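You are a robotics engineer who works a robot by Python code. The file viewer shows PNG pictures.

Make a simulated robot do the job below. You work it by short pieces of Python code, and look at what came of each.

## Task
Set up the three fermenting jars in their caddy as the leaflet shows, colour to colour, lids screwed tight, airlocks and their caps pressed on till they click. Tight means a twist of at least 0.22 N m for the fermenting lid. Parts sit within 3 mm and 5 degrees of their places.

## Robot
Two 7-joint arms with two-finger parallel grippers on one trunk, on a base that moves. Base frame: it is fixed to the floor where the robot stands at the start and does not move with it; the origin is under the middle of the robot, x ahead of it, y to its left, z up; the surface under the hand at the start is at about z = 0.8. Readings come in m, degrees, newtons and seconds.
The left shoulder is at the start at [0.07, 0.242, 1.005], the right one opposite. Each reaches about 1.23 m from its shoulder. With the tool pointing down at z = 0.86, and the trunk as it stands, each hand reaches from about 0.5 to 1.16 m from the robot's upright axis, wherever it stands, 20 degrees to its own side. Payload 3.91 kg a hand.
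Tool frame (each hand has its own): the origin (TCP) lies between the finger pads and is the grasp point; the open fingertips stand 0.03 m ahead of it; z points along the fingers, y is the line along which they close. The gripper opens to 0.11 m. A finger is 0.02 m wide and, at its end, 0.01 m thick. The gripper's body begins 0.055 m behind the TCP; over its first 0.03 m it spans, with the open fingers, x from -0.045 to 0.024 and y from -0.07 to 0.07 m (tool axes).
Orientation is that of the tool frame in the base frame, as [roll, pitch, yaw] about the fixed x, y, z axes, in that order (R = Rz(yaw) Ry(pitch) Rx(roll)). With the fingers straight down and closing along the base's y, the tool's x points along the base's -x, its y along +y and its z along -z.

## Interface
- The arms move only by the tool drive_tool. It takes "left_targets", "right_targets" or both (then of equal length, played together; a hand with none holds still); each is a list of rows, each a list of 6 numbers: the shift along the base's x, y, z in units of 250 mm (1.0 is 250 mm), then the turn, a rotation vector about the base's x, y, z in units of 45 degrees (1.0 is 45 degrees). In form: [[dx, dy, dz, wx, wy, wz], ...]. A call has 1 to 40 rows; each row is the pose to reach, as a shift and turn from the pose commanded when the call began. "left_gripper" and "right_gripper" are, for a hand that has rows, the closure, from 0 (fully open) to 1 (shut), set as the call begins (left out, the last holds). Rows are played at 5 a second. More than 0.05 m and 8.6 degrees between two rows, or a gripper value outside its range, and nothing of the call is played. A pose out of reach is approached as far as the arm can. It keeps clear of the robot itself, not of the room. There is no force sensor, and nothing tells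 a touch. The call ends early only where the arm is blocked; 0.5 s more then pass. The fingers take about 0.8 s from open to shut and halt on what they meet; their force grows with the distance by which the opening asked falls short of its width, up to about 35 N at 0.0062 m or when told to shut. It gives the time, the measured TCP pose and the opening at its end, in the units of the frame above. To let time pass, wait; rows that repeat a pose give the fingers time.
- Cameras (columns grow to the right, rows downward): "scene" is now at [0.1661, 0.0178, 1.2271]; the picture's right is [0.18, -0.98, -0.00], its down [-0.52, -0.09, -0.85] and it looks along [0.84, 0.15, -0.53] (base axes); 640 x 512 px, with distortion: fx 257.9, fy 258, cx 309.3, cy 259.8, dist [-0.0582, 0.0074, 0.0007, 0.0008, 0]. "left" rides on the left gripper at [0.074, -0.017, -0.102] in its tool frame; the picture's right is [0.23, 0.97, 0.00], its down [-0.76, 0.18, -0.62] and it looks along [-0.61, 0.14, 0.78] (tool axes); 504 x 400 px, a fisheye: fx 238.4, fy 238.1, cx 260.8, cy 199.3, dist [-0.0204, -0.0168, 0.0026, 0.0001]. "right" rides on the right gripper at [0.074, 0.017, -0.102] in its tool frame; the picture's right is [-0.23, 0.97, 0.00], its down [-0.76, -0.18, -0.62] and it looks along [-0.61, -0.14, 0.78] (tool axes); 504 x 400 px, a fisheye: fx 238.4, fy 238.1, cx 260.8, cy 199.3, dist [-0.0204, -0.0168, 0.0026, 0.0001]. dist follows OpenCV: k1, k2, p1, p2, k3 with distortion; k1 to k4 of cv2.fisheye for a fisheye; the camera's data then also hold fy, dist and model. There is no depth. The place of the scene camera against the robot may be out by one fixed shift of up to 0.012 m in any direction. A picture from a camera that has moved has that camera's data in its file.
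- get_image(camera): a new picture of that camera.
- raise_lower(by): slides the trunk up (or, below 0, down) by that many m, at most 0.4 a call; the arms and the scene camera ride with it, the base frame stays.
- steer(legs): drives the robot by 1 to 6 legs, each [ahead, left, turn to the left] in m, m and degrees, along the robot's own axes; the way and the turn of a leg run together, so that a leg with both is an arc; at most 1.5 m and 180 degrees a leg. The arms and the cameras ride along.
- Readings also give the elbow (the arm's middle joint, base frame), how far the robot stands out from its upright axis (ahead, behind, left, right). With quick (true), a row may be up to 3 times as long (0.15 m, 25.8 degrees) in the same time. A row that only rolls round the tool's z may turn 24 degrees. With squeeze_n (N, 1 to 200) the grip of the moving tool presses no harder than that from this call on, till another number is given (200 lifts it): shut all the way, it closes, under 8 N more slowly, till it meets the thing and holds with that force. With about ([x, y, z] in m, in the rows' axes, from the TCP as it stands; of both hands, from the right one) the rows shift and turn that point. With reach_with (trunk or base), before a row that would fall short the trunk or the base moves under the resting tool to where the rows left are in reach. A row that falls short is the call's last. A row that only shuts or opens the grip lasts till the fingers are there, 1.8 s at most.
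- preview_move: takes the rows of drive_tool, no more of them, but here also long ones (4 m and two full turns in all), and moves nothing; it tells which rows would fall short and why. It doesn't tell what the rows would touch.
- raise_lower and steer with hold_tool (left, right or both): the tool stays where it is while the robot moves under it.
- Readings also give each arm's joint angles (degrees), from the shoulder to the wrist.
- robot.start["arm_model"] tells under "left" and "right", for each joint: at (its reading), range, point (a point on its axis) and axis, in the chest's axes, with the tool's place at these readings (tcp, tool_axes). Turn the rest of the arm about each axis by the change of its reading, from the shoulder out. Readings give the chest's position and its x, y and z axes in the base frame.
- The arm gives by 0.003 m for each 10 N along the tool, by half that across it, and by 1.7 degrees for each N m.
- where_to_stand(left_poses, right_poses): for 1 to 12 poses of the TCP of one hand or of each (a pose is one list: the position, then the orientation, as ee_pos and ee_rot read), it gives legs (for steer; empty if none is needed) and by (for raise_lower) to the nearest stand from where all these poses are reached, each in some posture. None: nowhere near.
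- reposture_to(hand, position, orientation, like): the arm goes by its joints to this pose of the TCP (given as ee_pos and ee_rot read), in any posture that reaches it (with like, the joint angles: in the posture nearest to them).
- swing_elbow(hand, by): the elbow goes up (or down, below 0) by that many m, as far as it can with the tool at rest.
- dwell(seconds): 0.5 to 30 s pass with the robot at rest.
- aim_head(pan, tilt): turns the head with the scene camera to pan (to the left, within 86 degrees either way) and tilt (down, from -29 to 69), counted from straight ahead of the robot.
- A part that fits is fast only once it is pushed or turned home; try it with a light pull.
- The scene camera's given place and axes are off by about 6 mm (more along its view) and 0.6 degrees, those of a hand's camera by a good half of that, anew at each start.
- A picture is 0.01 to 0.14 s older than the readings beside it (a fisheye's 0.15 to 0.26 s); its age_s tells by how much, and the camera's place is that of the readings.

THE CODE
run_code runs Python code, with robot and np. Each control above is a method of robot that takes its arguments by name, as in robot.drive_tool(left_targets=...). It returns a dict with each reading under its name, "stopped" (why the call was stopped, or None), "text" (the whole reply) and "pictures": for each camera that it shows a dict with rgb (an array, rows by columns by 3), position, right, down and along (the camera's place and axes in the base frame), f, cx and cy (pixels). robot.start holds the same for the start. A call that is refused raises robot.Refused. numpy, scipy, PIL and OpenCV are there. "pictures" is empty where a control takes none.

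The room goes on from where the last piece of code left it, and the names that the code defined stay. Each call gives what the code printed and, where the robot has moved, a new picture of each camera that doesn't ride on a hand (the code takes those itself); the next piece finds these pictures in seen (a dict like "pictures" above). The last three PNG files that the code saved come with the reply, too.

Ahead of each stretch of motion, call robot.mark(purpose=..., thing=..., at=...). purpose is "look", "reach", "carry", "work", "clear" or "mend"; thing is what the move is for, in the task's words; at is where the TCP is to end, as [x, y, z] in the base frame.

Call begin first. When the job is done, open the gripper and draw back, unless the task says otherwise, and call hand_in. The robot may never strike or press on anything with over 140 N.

Request:
begin()

```text
The code runs in /workdir/runs/start0.
t: 0.0
left_ee_pos: [0.8549, 0.2972, 1.156]
left_ee_rot: [179.9, 0.0, -180.0]
left_finger_gap: 0.11
left_joint angles: [106.0, 40.8, -76.3, 79.3, 97.9, -115.4, 41.7]
left_elbow: [0.4826, 0.5681, 1.1359]
right_ee_pos: [0.7822, -0.3952, 1.0484]
right_ee_rot: [-179.9, -0.1, -180.0]
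right_finger_gap: 0.1098
right_joint angles: [91.5, 54.6, -65.3, 95.2, -86.9, 115.4, -138.6]
right_elbow: [0.4103, -0.6646, 1.0291]
trunk travel left (down, up): [-0.45, 0.49]
robot x, y, heading: [0.0002, -0.001, -0.0]
stands out: [0.922, 0.27, 0.659, 0.759]
chest position: [0.0105, -0.0006, 1.0049]
chest axes: [[0.9999, 0.0, -0.0103], [0.0, 1.0, 0.0008], [0.0103, -0.0008, 0.9999]]
head pan, tilt: [10.3, 31.1]
at 0 s; pictures: scene
```

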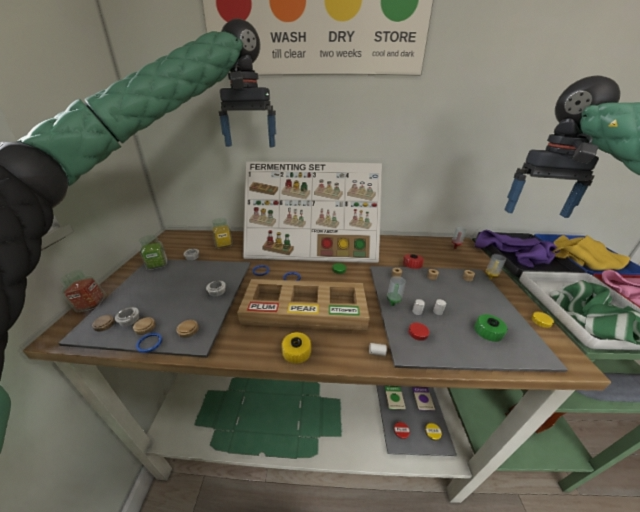

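```python
from PIL import Image
import cv2, json
print({k:v for k,v in robot.start.items() if k not in('pictures','arm_model')})
print(robot.start['arm_model'])
P={}
for c in ['scene','left','right']:
    r=robot.get_image(camera=c)
    p=r['pictures'][c]; P[c]=p
    print(c,{k:v for k,v in p.items() if k!='rgb'})
    im=Image.fromarray(p['rgb']); im=im.resize((im.width*2,im.height*2),Image.LANCZOS); im.save(f'{c}0.png')
```

```text
{'stopped': None, 'text': 't: 0.0\nleft_ee_pos: [0.8549, 0.2972, 1.156]\nleft_ee_rot: [179.9, 0.0, -180.0]\nleft_finger_gap: 0.11\nleft_joint angles: [106.0, 40.8, -76.3, 79.3, 97.9, -115.4, 41.7]\nleft_elbow: [0.4826, 0.5681, 1.1359]\nright_ee_pos: [0.7822, -0.3952, 1.0484]\nright_ee_rot: [-179.9, -0.1, -180.0]\nright_finger_gap: 0.1098\nright_joint angles: [91.5, 54.6, -65.3, 95.2, -86.9, 115.4, -138.6]\nright_elbow: [0.4103, -0.6646, 1.0291]\ntrunk travel left (down, up): [-0.45, 0.49]\nrobot x, y, heading: [0.0002, -0.001, -0.0]\nstands out: [0.922, 0.27, 0.659, 0.759]\nchest position: [0.0105, -0.0006, 1.0049]\nchest axes: [[0.9999, 0.0, -0.0103], [0.0, 1.0, 0.0008], [0.0103, -0.0008, 0.9999]]\nhead pan, tilt: [10.3, 31.1]', 't': 0.0, 'left_ee_pos': [0.8549, 0.2972, 1.156], 'left_ee_rot': [179.9, 0.0, -180.0], 'left_finger_gap': 0.11, 'left_joint angles': [106.0, 40.8, -76.3, 79.3, 97.9, -115.4, 41.7], 'left_elbow': [0.4826, 0.5681, 1.1359], 'right_ee_pos': [0.7822, -0.3952, 1.0484], 'right_ee_rot': [-179.9, -0.1, -180.0], 'right_finger_gap': 0.1098, 'right_joint angles': [91.5, 54.6, -65.3, 95.2, -86.9, 115.4, -138.6], 'right_elbow': [0.4103, -0.6646, 1.0291], 'trunk travel left (down, up)': [-0.45, 0.49], 'robot x, y, heading': [0.0002, -0.001, -0.0], 'stands out': [0.922, 0.27, 0.659, 0.759], 'chest position': [0.0105, -0.0006, 1.0049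], 'chest axes': [[0.9999, 0.0, -0.0103], [0.0, 1.0, 0.0008], [0.0103, -0.0008, 0.9999]], 'head pan, tilt': [10.3, 31.1]}
{'left': {'at': [106.03, 40.76, -76.27, 79.28, 97.91, -115.41, 41.73], 'range': [[-66.0, 170.0], [-23.0, 147.0], [-147.0, 147.0], [2.0, 144.0], [-164.0, 164.0], [-115.0, 115.0], [-172.0, 172.0]], 'point': [[0.0597, 0.1567, 0.0012], [0.0597, 0.2433, 0.0012], [0.1774, 0.3493, 0.0362], [0.4722, 0.5692, 0.1332], [0.6013, 0.5021, 0.209], [0.8272, 0.298, 0.3591], [0.8283, 0.298, 0.3041]], 'axis': [[0.0, -1.0, 0.0008], [-0.286, 0.0008, 0.9582], [-0.7258, -0.6531, -0.2161], [0.4263, -0.1804, -0.8864], [-0.6655, 0.6011, -0.4424], [-0.6655, -0.7463, -0.0128], [-0.0196, 0.0003, 0.9998]], 'slides': [False, False, False, False, False, False, False], 'tcp': [0.8309, 0.298, 0.1692], 'tool_axes': [[-0.9998, -0.0001, -0.0196], [0.0, 1.0, -0.0003], [0.0196, -0.0003, -0.9998]]}, 'right': {'at': [91.48, 54.62, -65.26, 95.21, -86.95, 115.37, -138.62], 'range': [[-66.0, 170.0], [-23.0, 147.0], [-147.0, 147.0], [2.0, 144.0], [-164.0, 164.0], [-115.0, 115.0], [-172.0, 172.0]], 'point': [[0.0597, -0.1551, 0.0015], [0.0597, -0.2417, 0.0016], [0.1536, -0.374, 0.0051], [0.3995, -0.6631, 0.0297], [0.5303, -0.5959, 0.1024], [0.7575, -0.3929, 0.252], [0.7586, -0.393, 0.1971]], 'axis': [[0.0, -1.0, 0.0008], [0.0361, -0.0008, -0.9993], [0.5787, -0.8153, 0.0216], [-0.3738, -0.2416, 0.8955], [0.6694, 0.5981, 0.4407], [-0.661, 0.7502, -0.014], [0.0196, -0.0014, -0.9998]], 'slides': [False, False, False, False, False, False, False], 'tcp': [0.7612, -0.3932, 0.0621], 'tool_axes': [[-0.9998, -0.0002, -0.0196], [-0.0002, 1.0, -0.0014], [0.0196, -0.0014, -0.9998]]}}
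scene {'position': array([0.1661, 0.0178, 1.2271]), 'right': array([ 0.1787, -0.9839, -0.0026]), 'down': array([-0.5174, -0.0917, -0.8508]), 'along': array([ 0.8369,  0.1534, -0.5255]), 'f': 257.9, 'cx': 309.3, 'cy': 259.8, 'fy': 258.0, 'dist': array([-0.0582,  0.0074,  0.0007,  0.0008,  0.    ]), 'model': 'radial', 'age_s': 0.027}
left {'position': array([0.7818, 0.279 , 1.2585]), 'right': array([-0.2261,  0.9741,  0.002 ]), 'down': array([0.7618, 0.1755, 0.6237]), 'along': array([ 0.6072,  0.1425, -0.7816]), 'f': 238.4, 'cx': 260.8, 'cy': 199.3, 'fy': 238.1, 'dist': array([-0.0204, -0.0168,  0.0026,  0.0001]), 'model': 'fisheye', 'age_s': 0.203}
right {'position': array([ 0.7087, -0.3781,  1.151 ]), 'right': array([ 0.2275,  0.9738, -0.0013]), 'down': array([ 0.7624, -0.1772,  0.6224]), 'along': array([ 0.6058, -0.1426, -0.7827]), 'f': 238.4, 'cx': 260.8, 'cy': 199.3, 'fy': 238.1, 'dist': array([-0.0204, -0.0168,  0.0026,  0.0001]), 'model': 'fisheye', 'age_s': 0.194}
at 0 s; pictures: scene0.png, left0.png, right0.png
```

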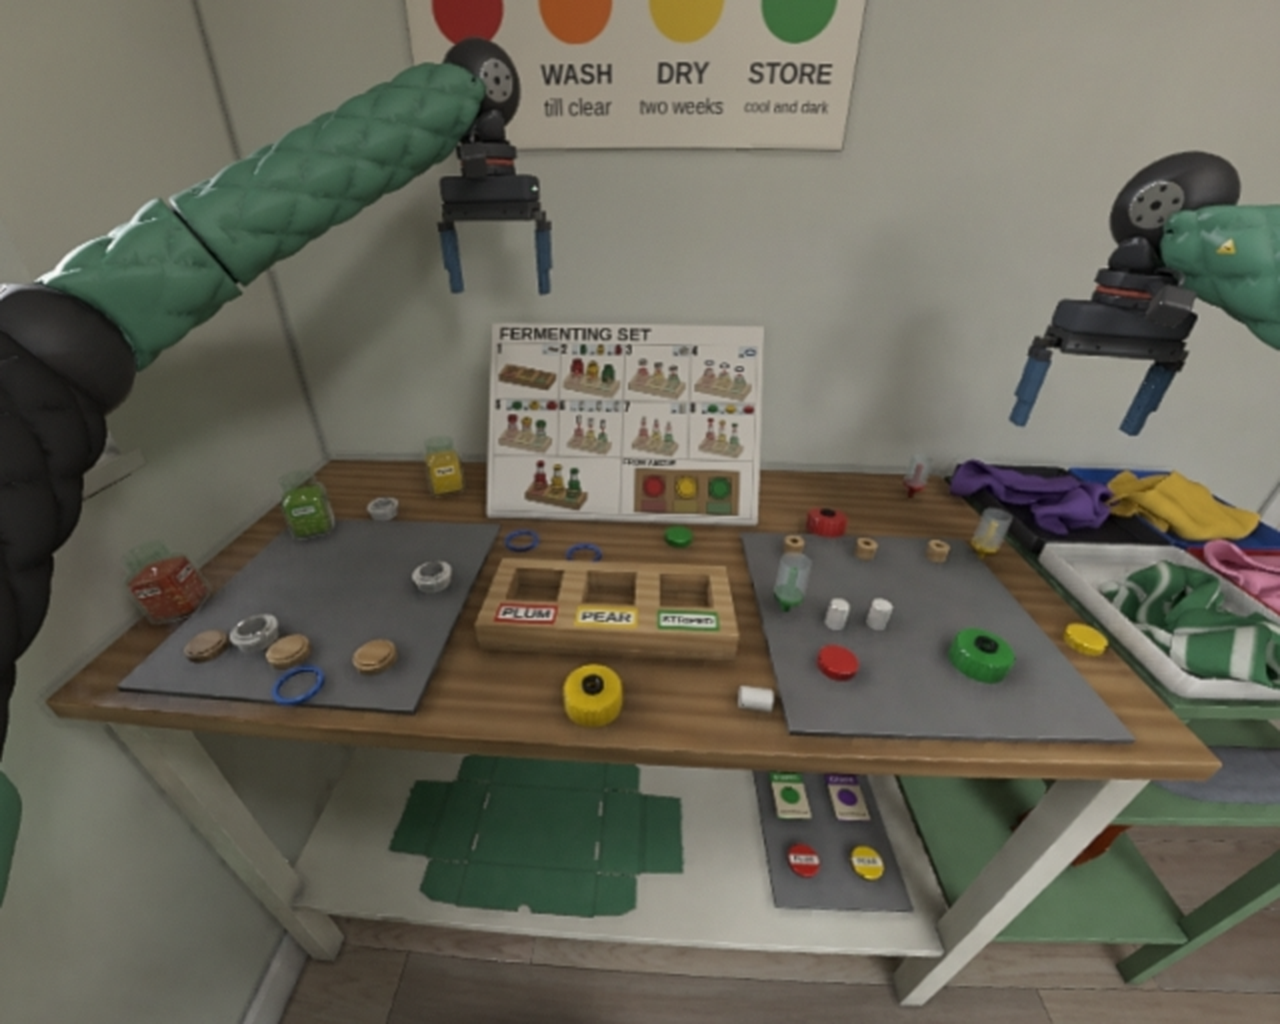

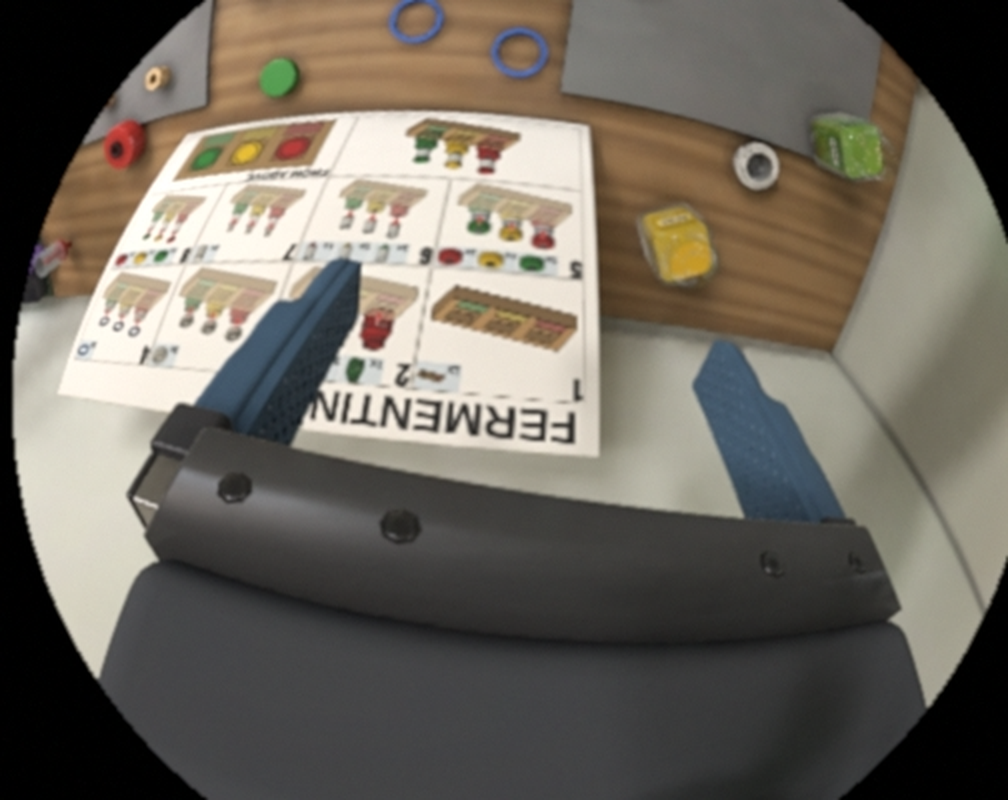

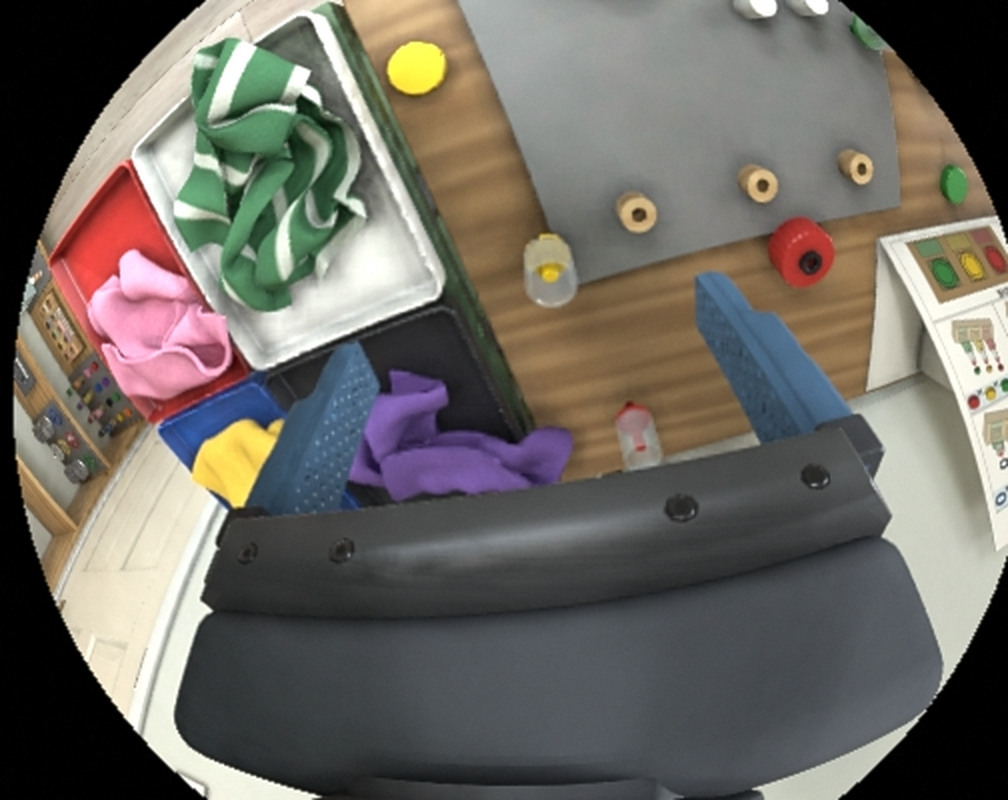

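```python
def grab(c,n=1):
    ps=[robot.get_image(camera=c)['pictures'][c] for _ in range(n)]
    p=dict(ps[-1]); p['rgb']=np.mean([q['rgb'].astype(np.float32) for q in ps],0)
    return p
def crop(p,x0,y0,x1,y1,s,name,rot=False):
    a=np.clip(p['rgb'],0,255).astype(np.uint8)[y0:y1,x0:x1]
    im=Image.fromarray(a).resize((int((x1-x0)*s),int((y1-y0)*s)),Image.BICUBIC)
    if rot: im=im.rotate(180)
    im.save(name)
S=grab('scene',6); L=grab('left',6)
crop(S,235,155,395,270,8,'a.png')
crop(L,20,45,310,235,5,'b.png',True)
```

```text
at 0 s; pictures: a.png, b.png
```

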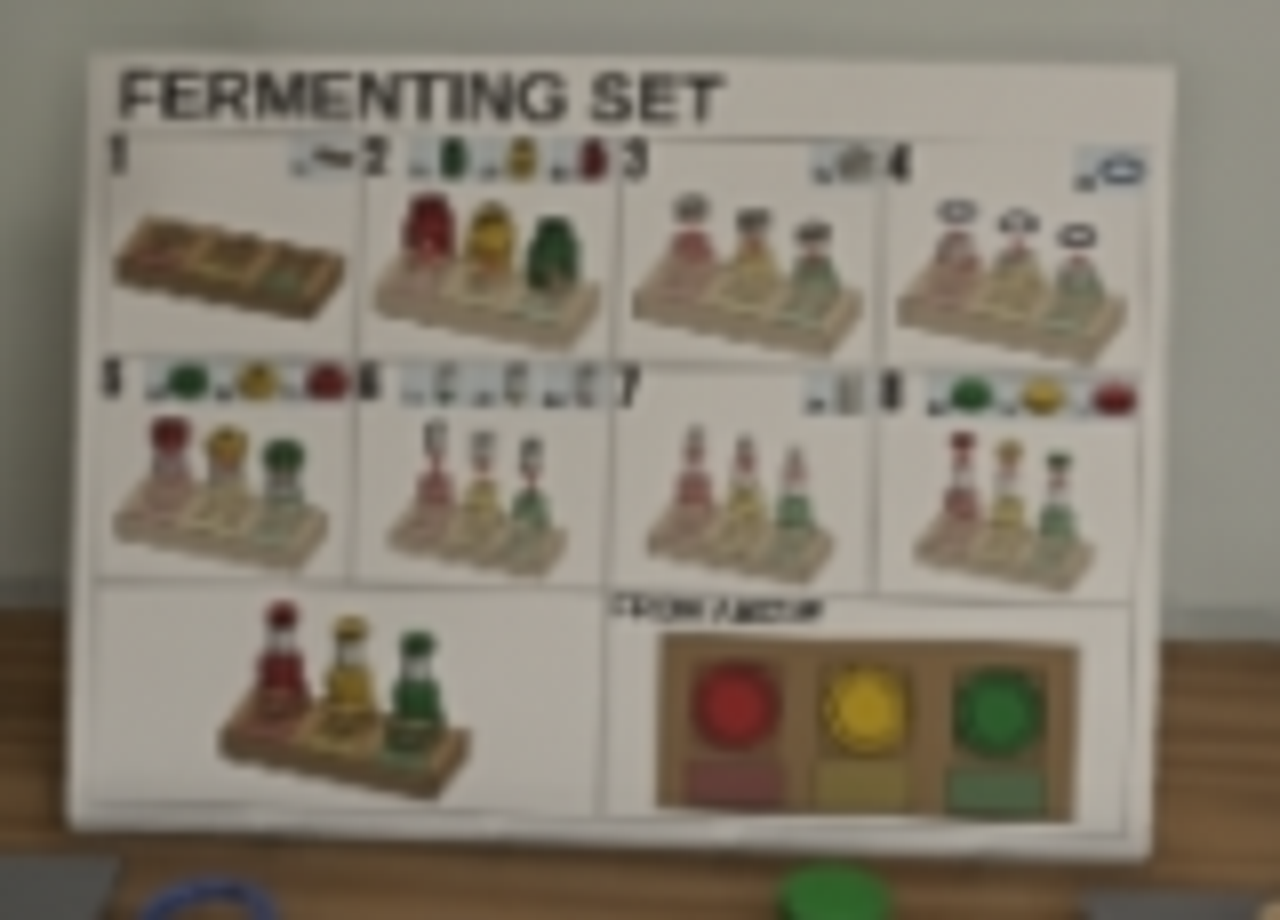

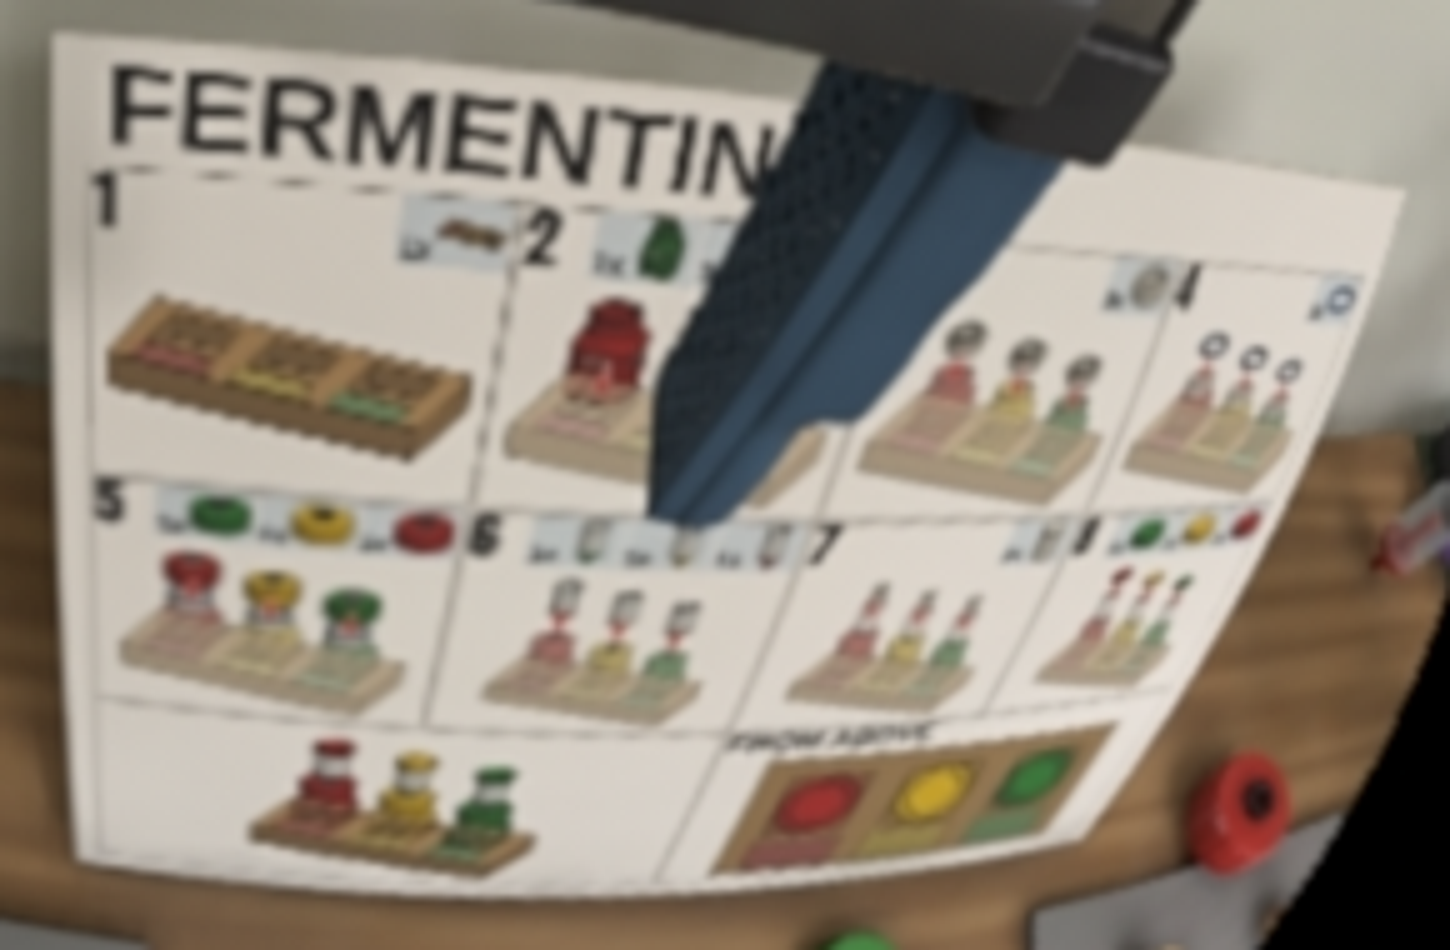

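```python
crop(S,50,205,250,365,7,'a.png')
crop(S,225,245,405,375,8,'b.png')
crop(S,370,215,570,365,7,'c.png')
from scipy.spatial.transform import Rotation as Rot
def Kof(p): return np.array([[p['f'],0,p['cx']],[0,p['fy'],p['cy']],[0,0,1.]])
def Rof(p): return np.array([p['right'],p['down'],p['along']])
def ray(p,u,v):
    pt=np.array([[[u,v]]],float)
    if p['model']=='fisheye':
        x=(u-p['cx'])/p['f']; y=(v-p['cy'])/p['fy']; td=np.hypot(x,y); th=td; k=p['dist']
        for _ in range(20):
            th=td/(1+k[0]*th**2+k[1]*th**4+k[2]*th**6+k[3]*th**8)
        d=np.array([x/max(td,1e-9)*np.sin(th),y/max(td,1e-9)*np.sin(th),np.cos(th)])
    else:
        n=cv2.undistortPointsIter(pt,Kof(p),np.array(p['dist']),None,None,(3,50,1e-9))[0,0]; d=np.array([n[0],n[1],1.])
    d=Rof(p).T@d
    return d/np.linalg.norm(d)
def onz(p,u,v,z):
    d=ray(p,u,v); o=np.array(p['position']); return o+d*(z-o[2])/d[2]
def proj(p,X):
    X=np.atleast_2d(X); c=(X-np.array(p['position']))@Rof(p).T
    if p['model']=='fisheye':
        r=np.hypot(c[:,0],c[:,1]); th=np.arctan2(r,c[:,2]); k=p['dist']
        td=th*(1+k[0]*th**2+k[1]*th**4+k[2]*th**6+k[3]*th**8)
        s=td/np.maximum(r,1e-12)
        return np.stack([p['cx']+p['f']*c[:,0]*s,p['cy']+p['fy']*c[:,1]*s],1)
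    x=c[:,0]/c[:,2]; y=c[:,1]/c[:,2]; k=p['dist']; r2=x*x+y*y
    a=1+k[0]*r2+k[1]*r2**2+k[4]*r2**3
    xd=x*a+2*k[2]*x*y+k[3]*(r2+2*x*x); yd=y*a+k[2]*(r2+2*y*y)+2*k[3]*x*y
    return np.stack([p['cx']+p['f']*xd,p['cy']+p['fy']*yd],1)
def tri(obs):
    A=np.zeros((3,3)); b=np.zeros(3); rs=[]
    for p,u,v in obs:
        d=ray(p,u,v); M=np.eye(3)-np.outer(d,d); A+=M; b+=M@np.array(p['position']); rs.append((M,np.array(p['position'])))
    X=np.linalg.solve(A,b)
    return X,[round(float(np.linalg.norm(M@(X-o))),4) for M,o in rs]
np.set_printoptions(precision=4,suppress=True,linewidth=160)
R_=grab('right',6)
print('ring1',tri([(S,260.5,270.3),(L,260,26.3)]))
print('ring2',tri([(S,292,276.5),(L,208,9.5)]))
print('gcap',tri([(S,339.3,267),(L,139.5,39),(R_,478,92.5)]))
print('ycap',tri([(S,543.5,317.5),(R_,208,34.5)]))
print('redlid hole',tri([(S,414,256.5),(R_,405,131)]))
print('mat corner',tri([(S,250.5,262.5),(L,281,46)]))
print('mat corner2',tri([(S,371.5,266.5),(L,104,52),(R_,450,104)]))
```

```text
ring1 (array([0.7536, 0.2713, 0.8064]), [0.0007, 0.0007])
ring2 (array([0.735 , 0.1724, 0.8093]), [0.0011, 0.0011])
gcap (array([0.8052, 0.0438, 0.8075]), [0.003, 0.0053, 0.0048])
ycap (array([ 0.6776, -0.446 ,  0.8075]), [0.0007, 0.0007])
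redlid hole (array([ 0.8737, -0.1745,  0.8284]), [0.0009, 0.0009])
mat corner (array([0.7833, 0.3149, 0.81  ]), [0.0021, 0.0021])
mat corner2 (array([ 0.8313, -0.0486,  0.8045]), [0.0016, 0.0067, 0.0055])
at 0 s; pictures: a.png, b.png, c.png
```

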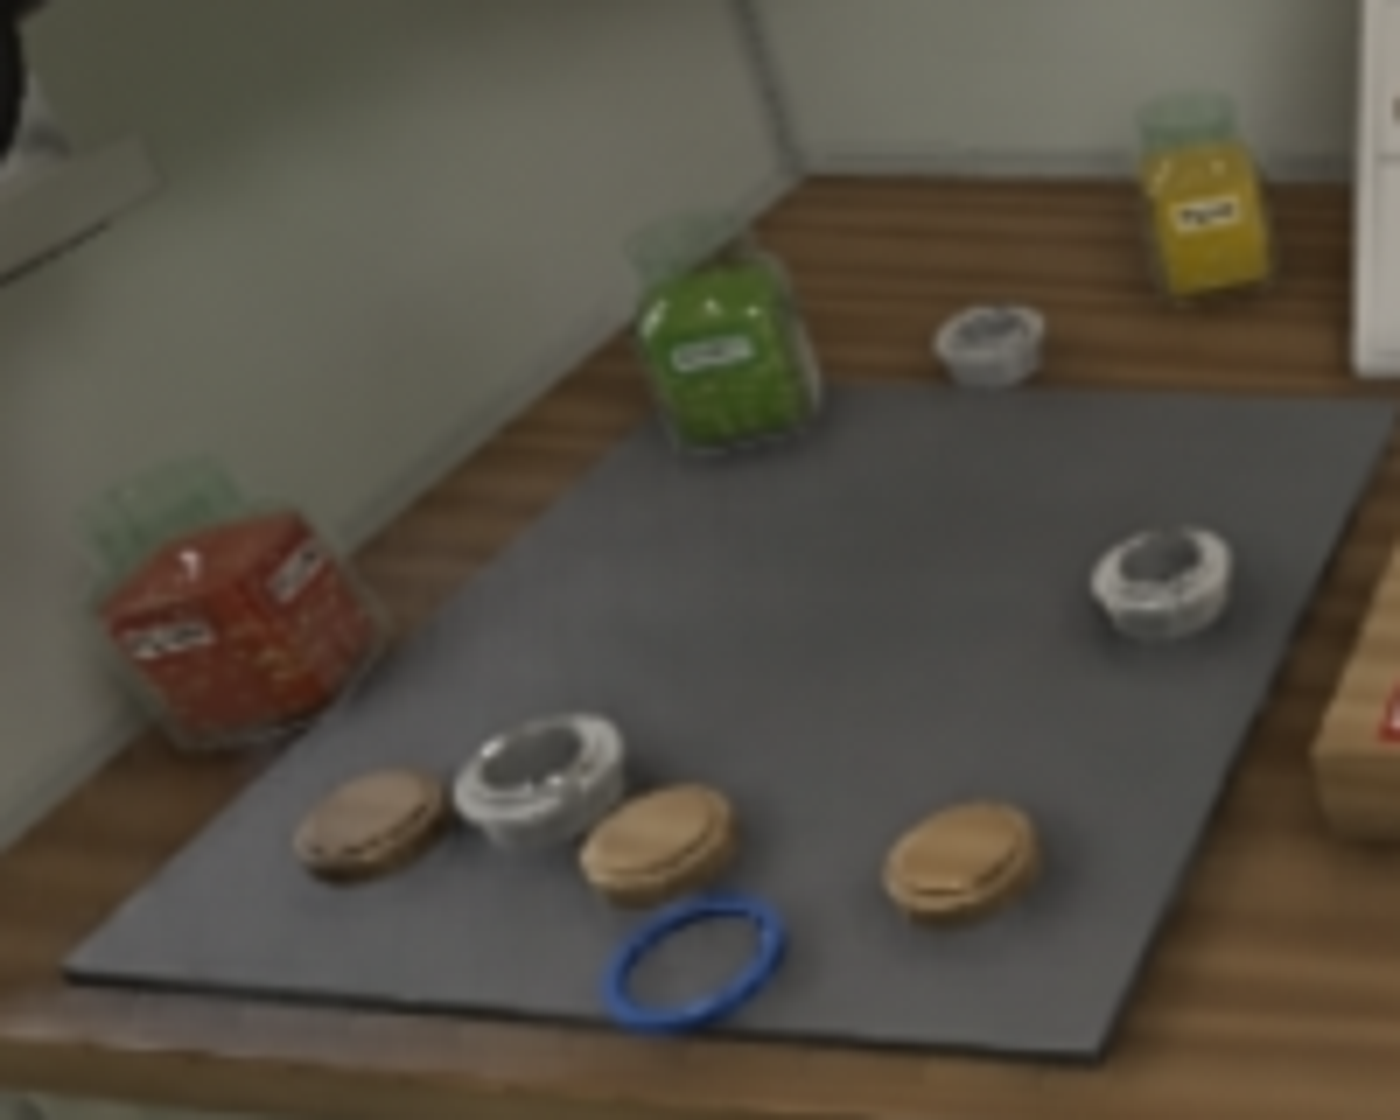

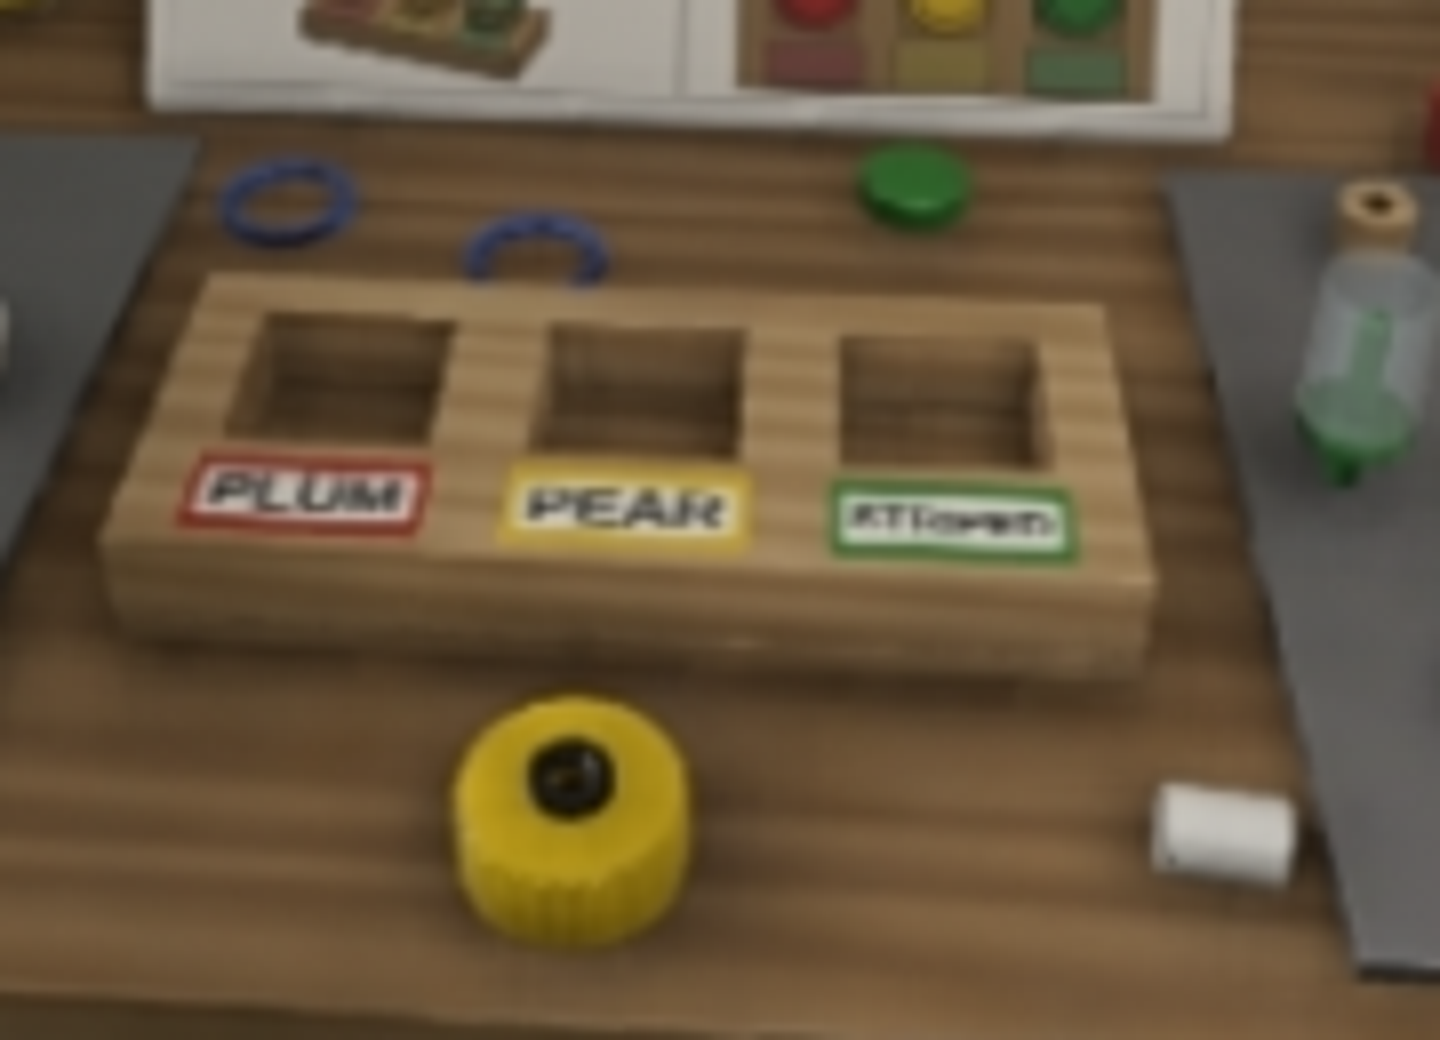

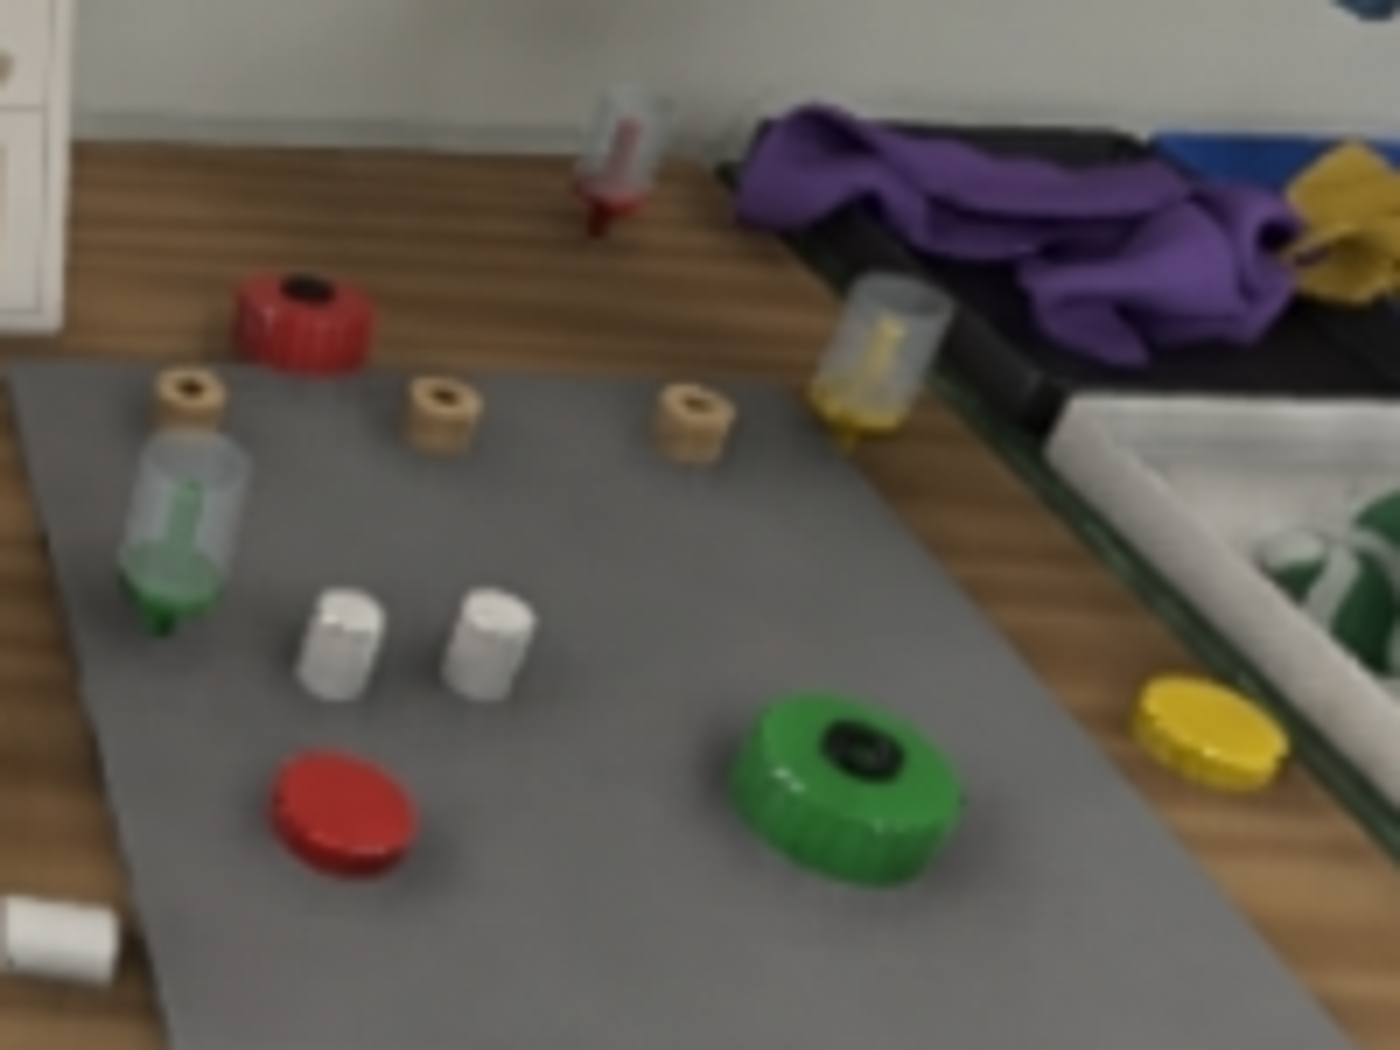

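```python
def ortho(p,x0,x1,y0,y1,z,res,name=None,grid=0.05):
    xs=np.arange(x1,x0,-res); ys=np.arange(y1,y0,-res)
    YY,XX=np.meshgrid(ys,xs)
    uv=proj(p,np.stack([XX.ravel(),YY.ravel(),np.full(XX.size,z)],1)).astype(np.float32)
    a=cv2.remap(np.clip(p['rgb'],0,255).astype(np.uint8),uv[:,0].reshape(XX.shape),uv[:,1].reshape(XX.shape),cv2.INTER_CUBIC)
    a=np.ascontiguousarray(a)
    if grid:
        for x in np.arange(np.ceil(x0/grid)*grid,x1,grid):
            r=int(round((x1-x)/res)); cv2.line(a,(0,r),(12,r),(0,255,255),1); cv2.putText(a,f'{x:.2f}',(14,r+4),0,0.4,(0,255,255),1)
            for y in np.arange(np.ceil(y0/grid)*grid,y1,grid):
                c=int(round((y1-y)/res)); cv2.drawMarker(a,(c,r),(0,255,255),0,5,1)
        for y in np.arange(np.ceil(y0/grid)*grid,y1,grid):
            c=int(round((y1-y)/res)); cv2.putText(a,f'{y:.2f}',(c-14,12),0,0.4,(0,255,255),1)
    if name: Image.fromarray(a).save(name)
    return a
ortho(S,0.35,1.1,-0.6,0.85,0.80,0.001,'a.png')
def c_a(u,v): return (50+u/7-0.5,205+v/7-0.5)
def c_b(u,v): return (225+u/8-0.5,245+v/8-0.5)
def c_c(u,v): return (370+u/7-0.5,215+v/7-0.5)
for n,uv,z in [('redjar base',c_a(270,690),.8),('greenjar base',c_a(740,415),.8),('yeljar base',c_a(1215,275),.8),
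 ('w1 top',c_a(540,765),.825),('w2 top',c_a(1160,570),.825),('w3 top',c_a(990,335),.825),('ring3',c_a(695,960),.805),
 ('caddy TL',c_b(212,275),.835),('caddy TR',c_b(1102,305),.835),('caddy BL',c_b(102,540),.835),('caddy BR',c_b(1155,578),.835),('caddy BRb',c_b(1143,680),.80),
 ('ylid',c_b(572,785),.825),('float lying',c_b(1222,835),.81),('gair tip',c_c(162,628),.802),('rair tip',c_c(597,232),.8),('yair tip',c_c(848,445),.8),
 ('f1',c_c(335,675),.802),('f2',c_c(480,675),.802),('rcap',c_c(345,800),.81),('glid',c_c(860,755),.825),('ycap',c_c(1212,720),.81)]:
    print(n,onz(S,*uv,z))
```

```text
redjar base [0.5384 0.6671 0.8   ]
greenjar base [0.7384 0.6167 0.8   ]
yeljar base [0.8992 0.4624 0.8   ]
w1 top [0.504  0.5035 0.825 ]
w2 top [0.6385 0.3508 0.825 ]
w3 top [0.7854 0.5122 0.825 ]
ring3 [0.4577 0.4151 0.805 ]
caddy TL [0.6715 0.2644 0.835 ]
caddy TR [ 0.7058 -0.0195  0.835 ]
caddy BL [0.5487 0.249  0.835 ]
caddy BR [ 0.585  -0.0345  0.835 ]
caddy BRb [ 0.5816 -0.0354  0.8   ]
ylid [0.4981 0.1057 0.825 ]
float lying [ 0.523  -0.0533  0.81  ]
gair tip [ 0.6742 -0.0974  0.802 ]
rair tip [ 1.0137 -0.3398  0.8   ]
yair tip [ 0.8394 -0.3913  0.8   ]
f1 [ 0.6595 -0.1541  0.802 ]
f2 [ 0.6677 -0.2038  0.802 ]
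rcap [ 0.5923 -0.1445  0.81  ]
glid [ 0.6218 -0.3026  0.825 ]
ycap [ 0.6746 -0.4422  0.81  ]
at 0 s; pictures: a.png
```

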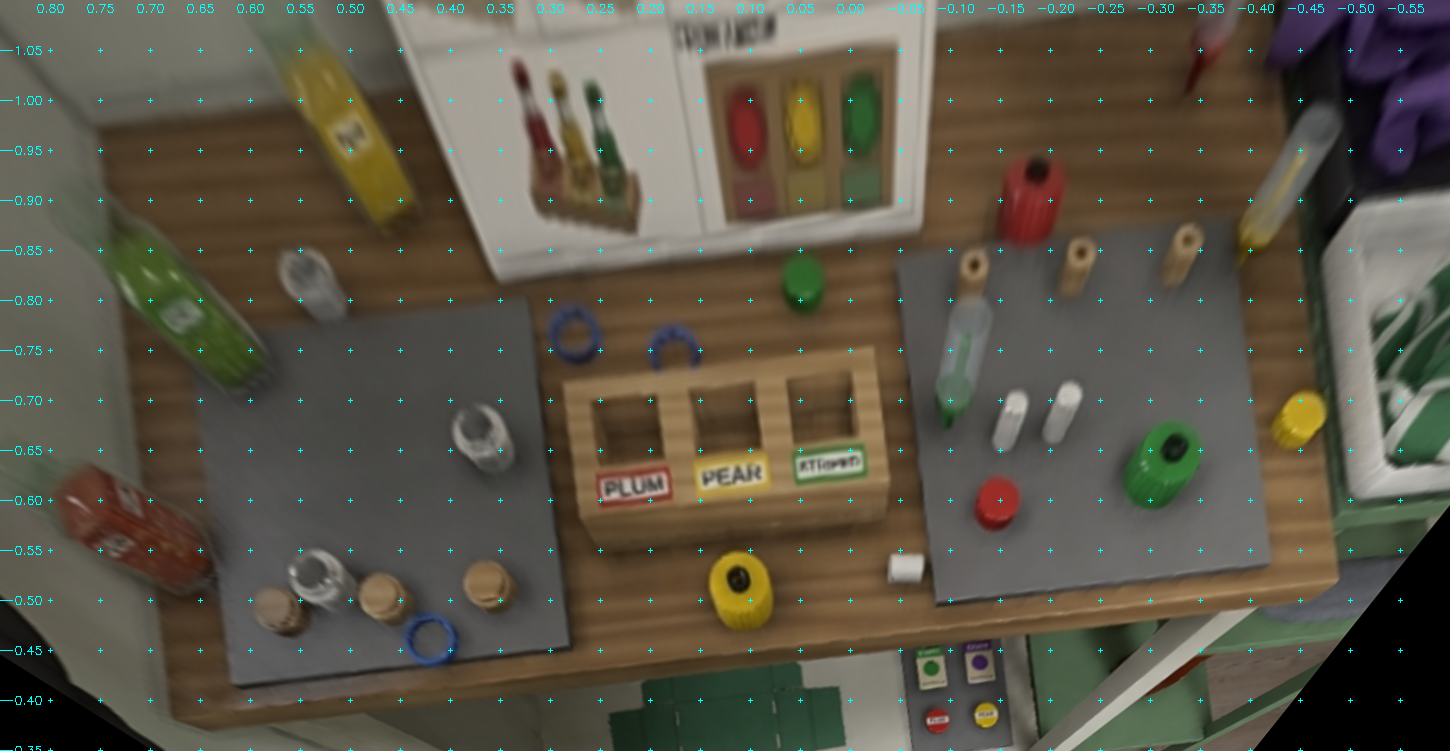

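```python
import time
crop(S,0,0,220,512,2.5,'a.png')
crop(L,300,20,504,300,4,'b.png',True)
for uv in [(112,511),(150,467),(137,511)]: print(onz(S,*uv,0.0),onz(S,*uv,0.08))
print('table corner',tri([(S,165,230),(L,417,176)]))
# wall corner line: planes
def plane(p,a,b):
    n=np.cross(ray(p,*a),ray(p,*b)); return n/np.linalg.norm(n),np.array(p['position'])
n1,o1=plane(S,(97,5),(160,218)); n2,o2=plane(L,(420,181),(485,285))
for z in (0.8,1.0,1.2):
    print(np.linalg.solve(np.array([n1,n2,[0,0,1]]),[n1@o1,n2@o2,z]))
def pv(hand,pos,rv=(0,0,0)):
    cur=np.array(robot.start[hand+'_ee_pos'])
    row=list((np.array(pos)-cur)/0.25)+list(np.array(rv)/45)
    r=robot.preview_move(**{hand+'_targets':[row]}); print(r['text'])
pv('left',[0.538,0.667,0.87]); pv('left',[0.62,0.2,0.87]); pv('left',[0.5,0.1,0.82]);pv('right',[0.5,0.1,0.82]); pv('right',[0.52,-0.05,0.83])
```

```text
[0.287  0.7738 0.    ] [0.2792 0.7245 0.08  ]
[0.4408 0.7268 0.    ] [0.4229 0.6806 0.08  ]
[0.3078 0.6832 0.    ] [0.2986 0.6398 0.08  ]
table corner (array([0.9634, 0.7479, 0.8039]), [0.0025, 0.0025])
[0.9669 0.754  0.8   ]
[0.9678 0.7562 1.    ]
[0.9687 0.7584 1.2   ]
every row is in reach
every row is in reach
every row is in reach
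every row is in reach
every row is in reach
at 0 s; pictures: scene, a.png, b.png
```

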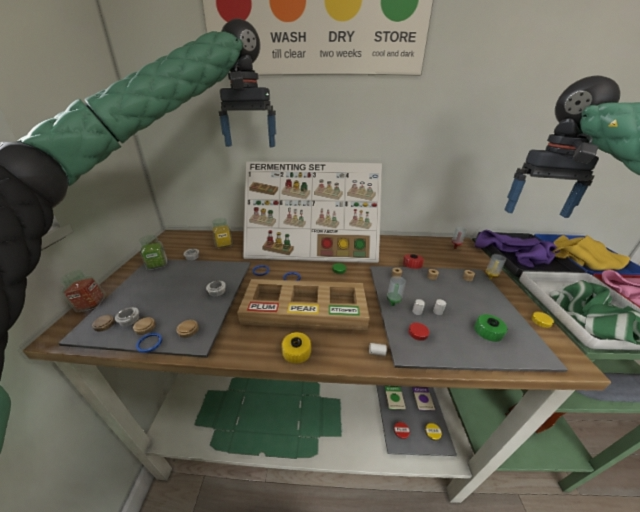

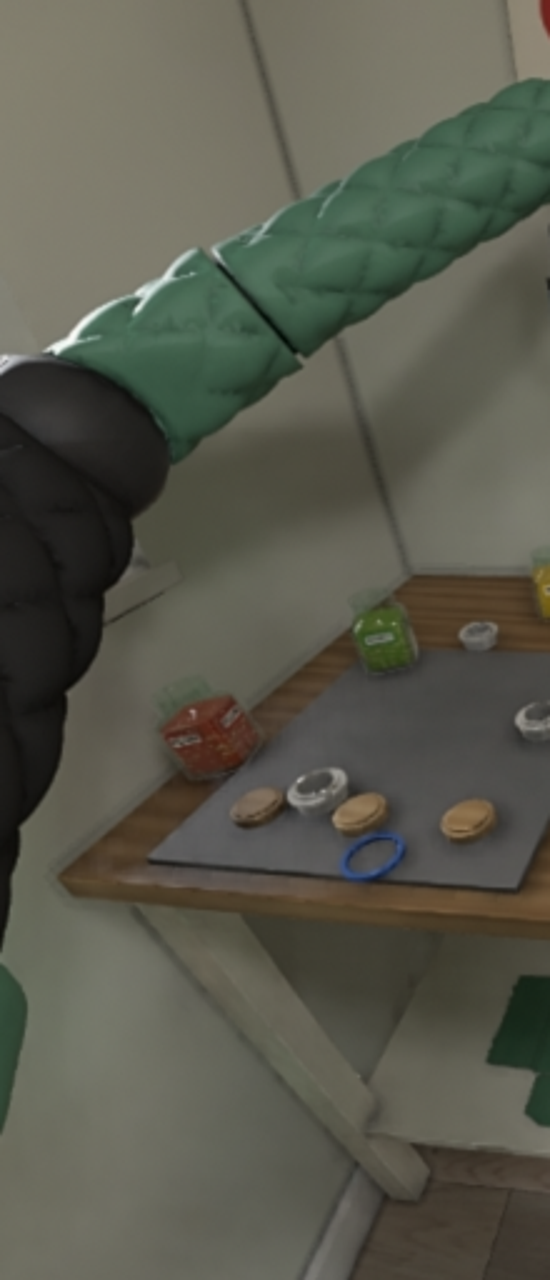

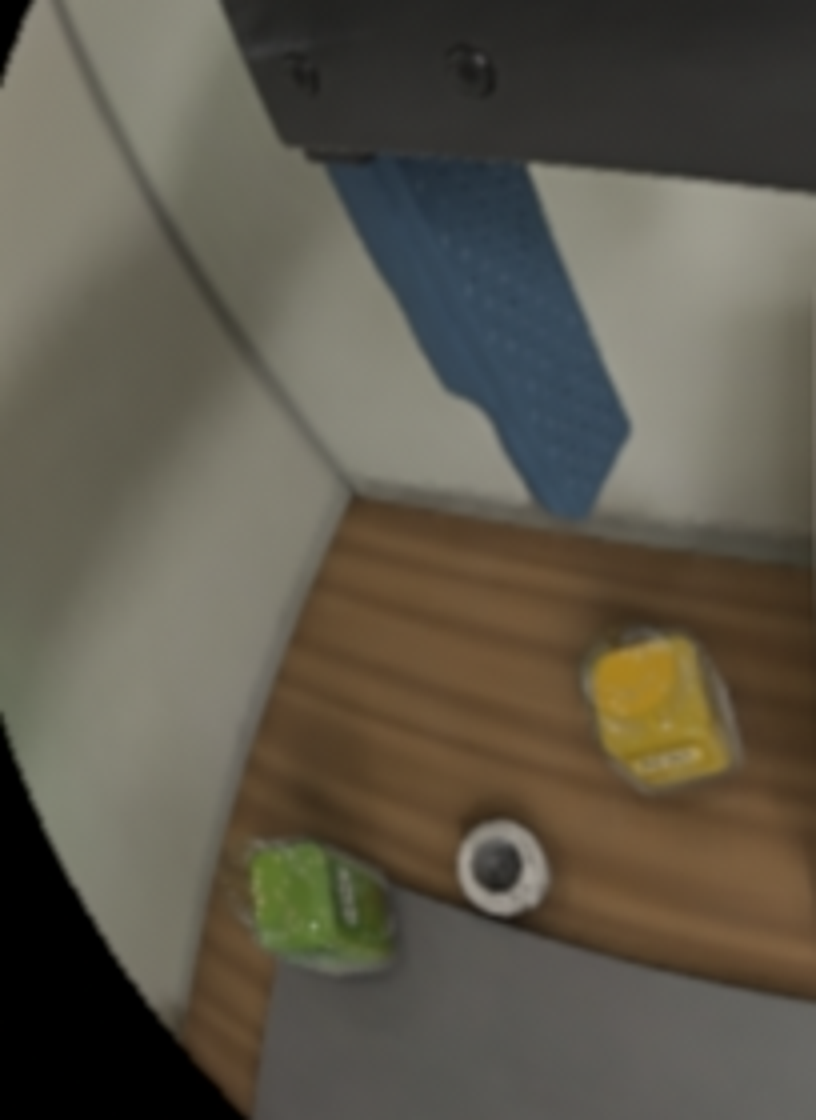

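```python
AM=robot.start['arm_model']
def fk_chest(h,q):
    m=AM[h]; R=np.eye(3); t=np.zeros(3); pts=[]; axs=[]
    for i in range(7):
        p=np.array(m['point'][i]); a=np.array(m['axis'][i]); a=a/np.linalg.norm(a)
        pts.append(R@p+t); axs.append(R@a)
        Ri=Rot.from_rotvec(a*np.radians(q[i]-m['at'][i])).as_matrix()
        t=t+R@(p-Ri@p); R=R@Ri
    return R@np.array(m['tcp'])+t, R@np.array(m['tool_axes']).T, np.array(pts),np.array(axs)
st=robot.start
Cp=np.array(st['chest position']); Ca=np.array(st['chest axes']).T
for h in ('left','right'):
    p,R,pts,_=fk_chest(h,st[h+'_joint angles']); print(Cp+Ca@p, st[h+'_ee_pos'], Cp+Ca@pts[3], st[h+'_elbow']); print(Ca@R)
# wall
wa=np.radians(6.8); wn=np.array([-np.sin(wa),np.cos(wa),0]); w0=np.array([0.967,0.754,0])
def onwall(p,u,v,off=0):
    d=ray(p,u,v); o=np.array(p['position']); return o+d*((w0-o)@wn-off)/(d@wn)
for uv in [(70,226),(72,232),(42,249),(42,238)]: print(onwall(S,*uv),onwall(S,*uv,0.04))
for uv in [(23.5,351.5),(165,230),(60,320),(120,268),(610,381)]: 
    X=onz(S,*uv,0.8); print(X,(w0-X)@wn)
r=robot.preview_move(left_targets=[[-1,1,-1,0,0,0]]); print({k:v for k,v in r.items() if k!='pictures'})
crop(S,50,255,120,325,14,'a.png')
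```

```text
[0.8431 0.2977 1.1651] [0.8549, 0.2972, 1.156] [0.4839 0.5688 1.1334] [0.4826, 0.5681, 1.1359]
[[-0.9999 -0.      0.0087]
 [-0.0001  1.      0.0008]
 [-0.0087  0.0008 -0.9999]]
[ 0.7722 -0.3936  1.0587] [0.7822, -0.3952, 1.0484] [ 0.4104 -0.6636  1.0301] [0.4103, -0.6646, 1.0291]
[[-0.9999 -0.0004  0.0081]
 [-0.0004  1.     -0.0007]
 [-0.0081 -0.0007 -0.9999]]
[0.6172 0.7123 0.9782] [0.5889 0.6686 0.9939]
[0.6148 0.712  0.9627] [0.5866 0.6684 0.9793]
[0.5301 0.7019 0.9614] [0.5072 0.6589 0.9781]
[0.5424 0.7034 0.983 ] [0.5187 0.6603 0.9984]
[0.3798 0.6715 0.8   ] 0.012349294193863714
[0.9687 0.7502 0.8   ] 0.003991952238257979
[0.4727 0.6825 0.8   ] 0.012467134397936756
[0.6966 0.7131 0.8   ] 0.008597948224851854
[ 0.5211 -0.4877  0.8   ] 1.1801643283457954
{'stopped': None, 'text': 'every row is in reach', 'every row is in reach': ''}
at 0 s; pictures: scene, a.png
```

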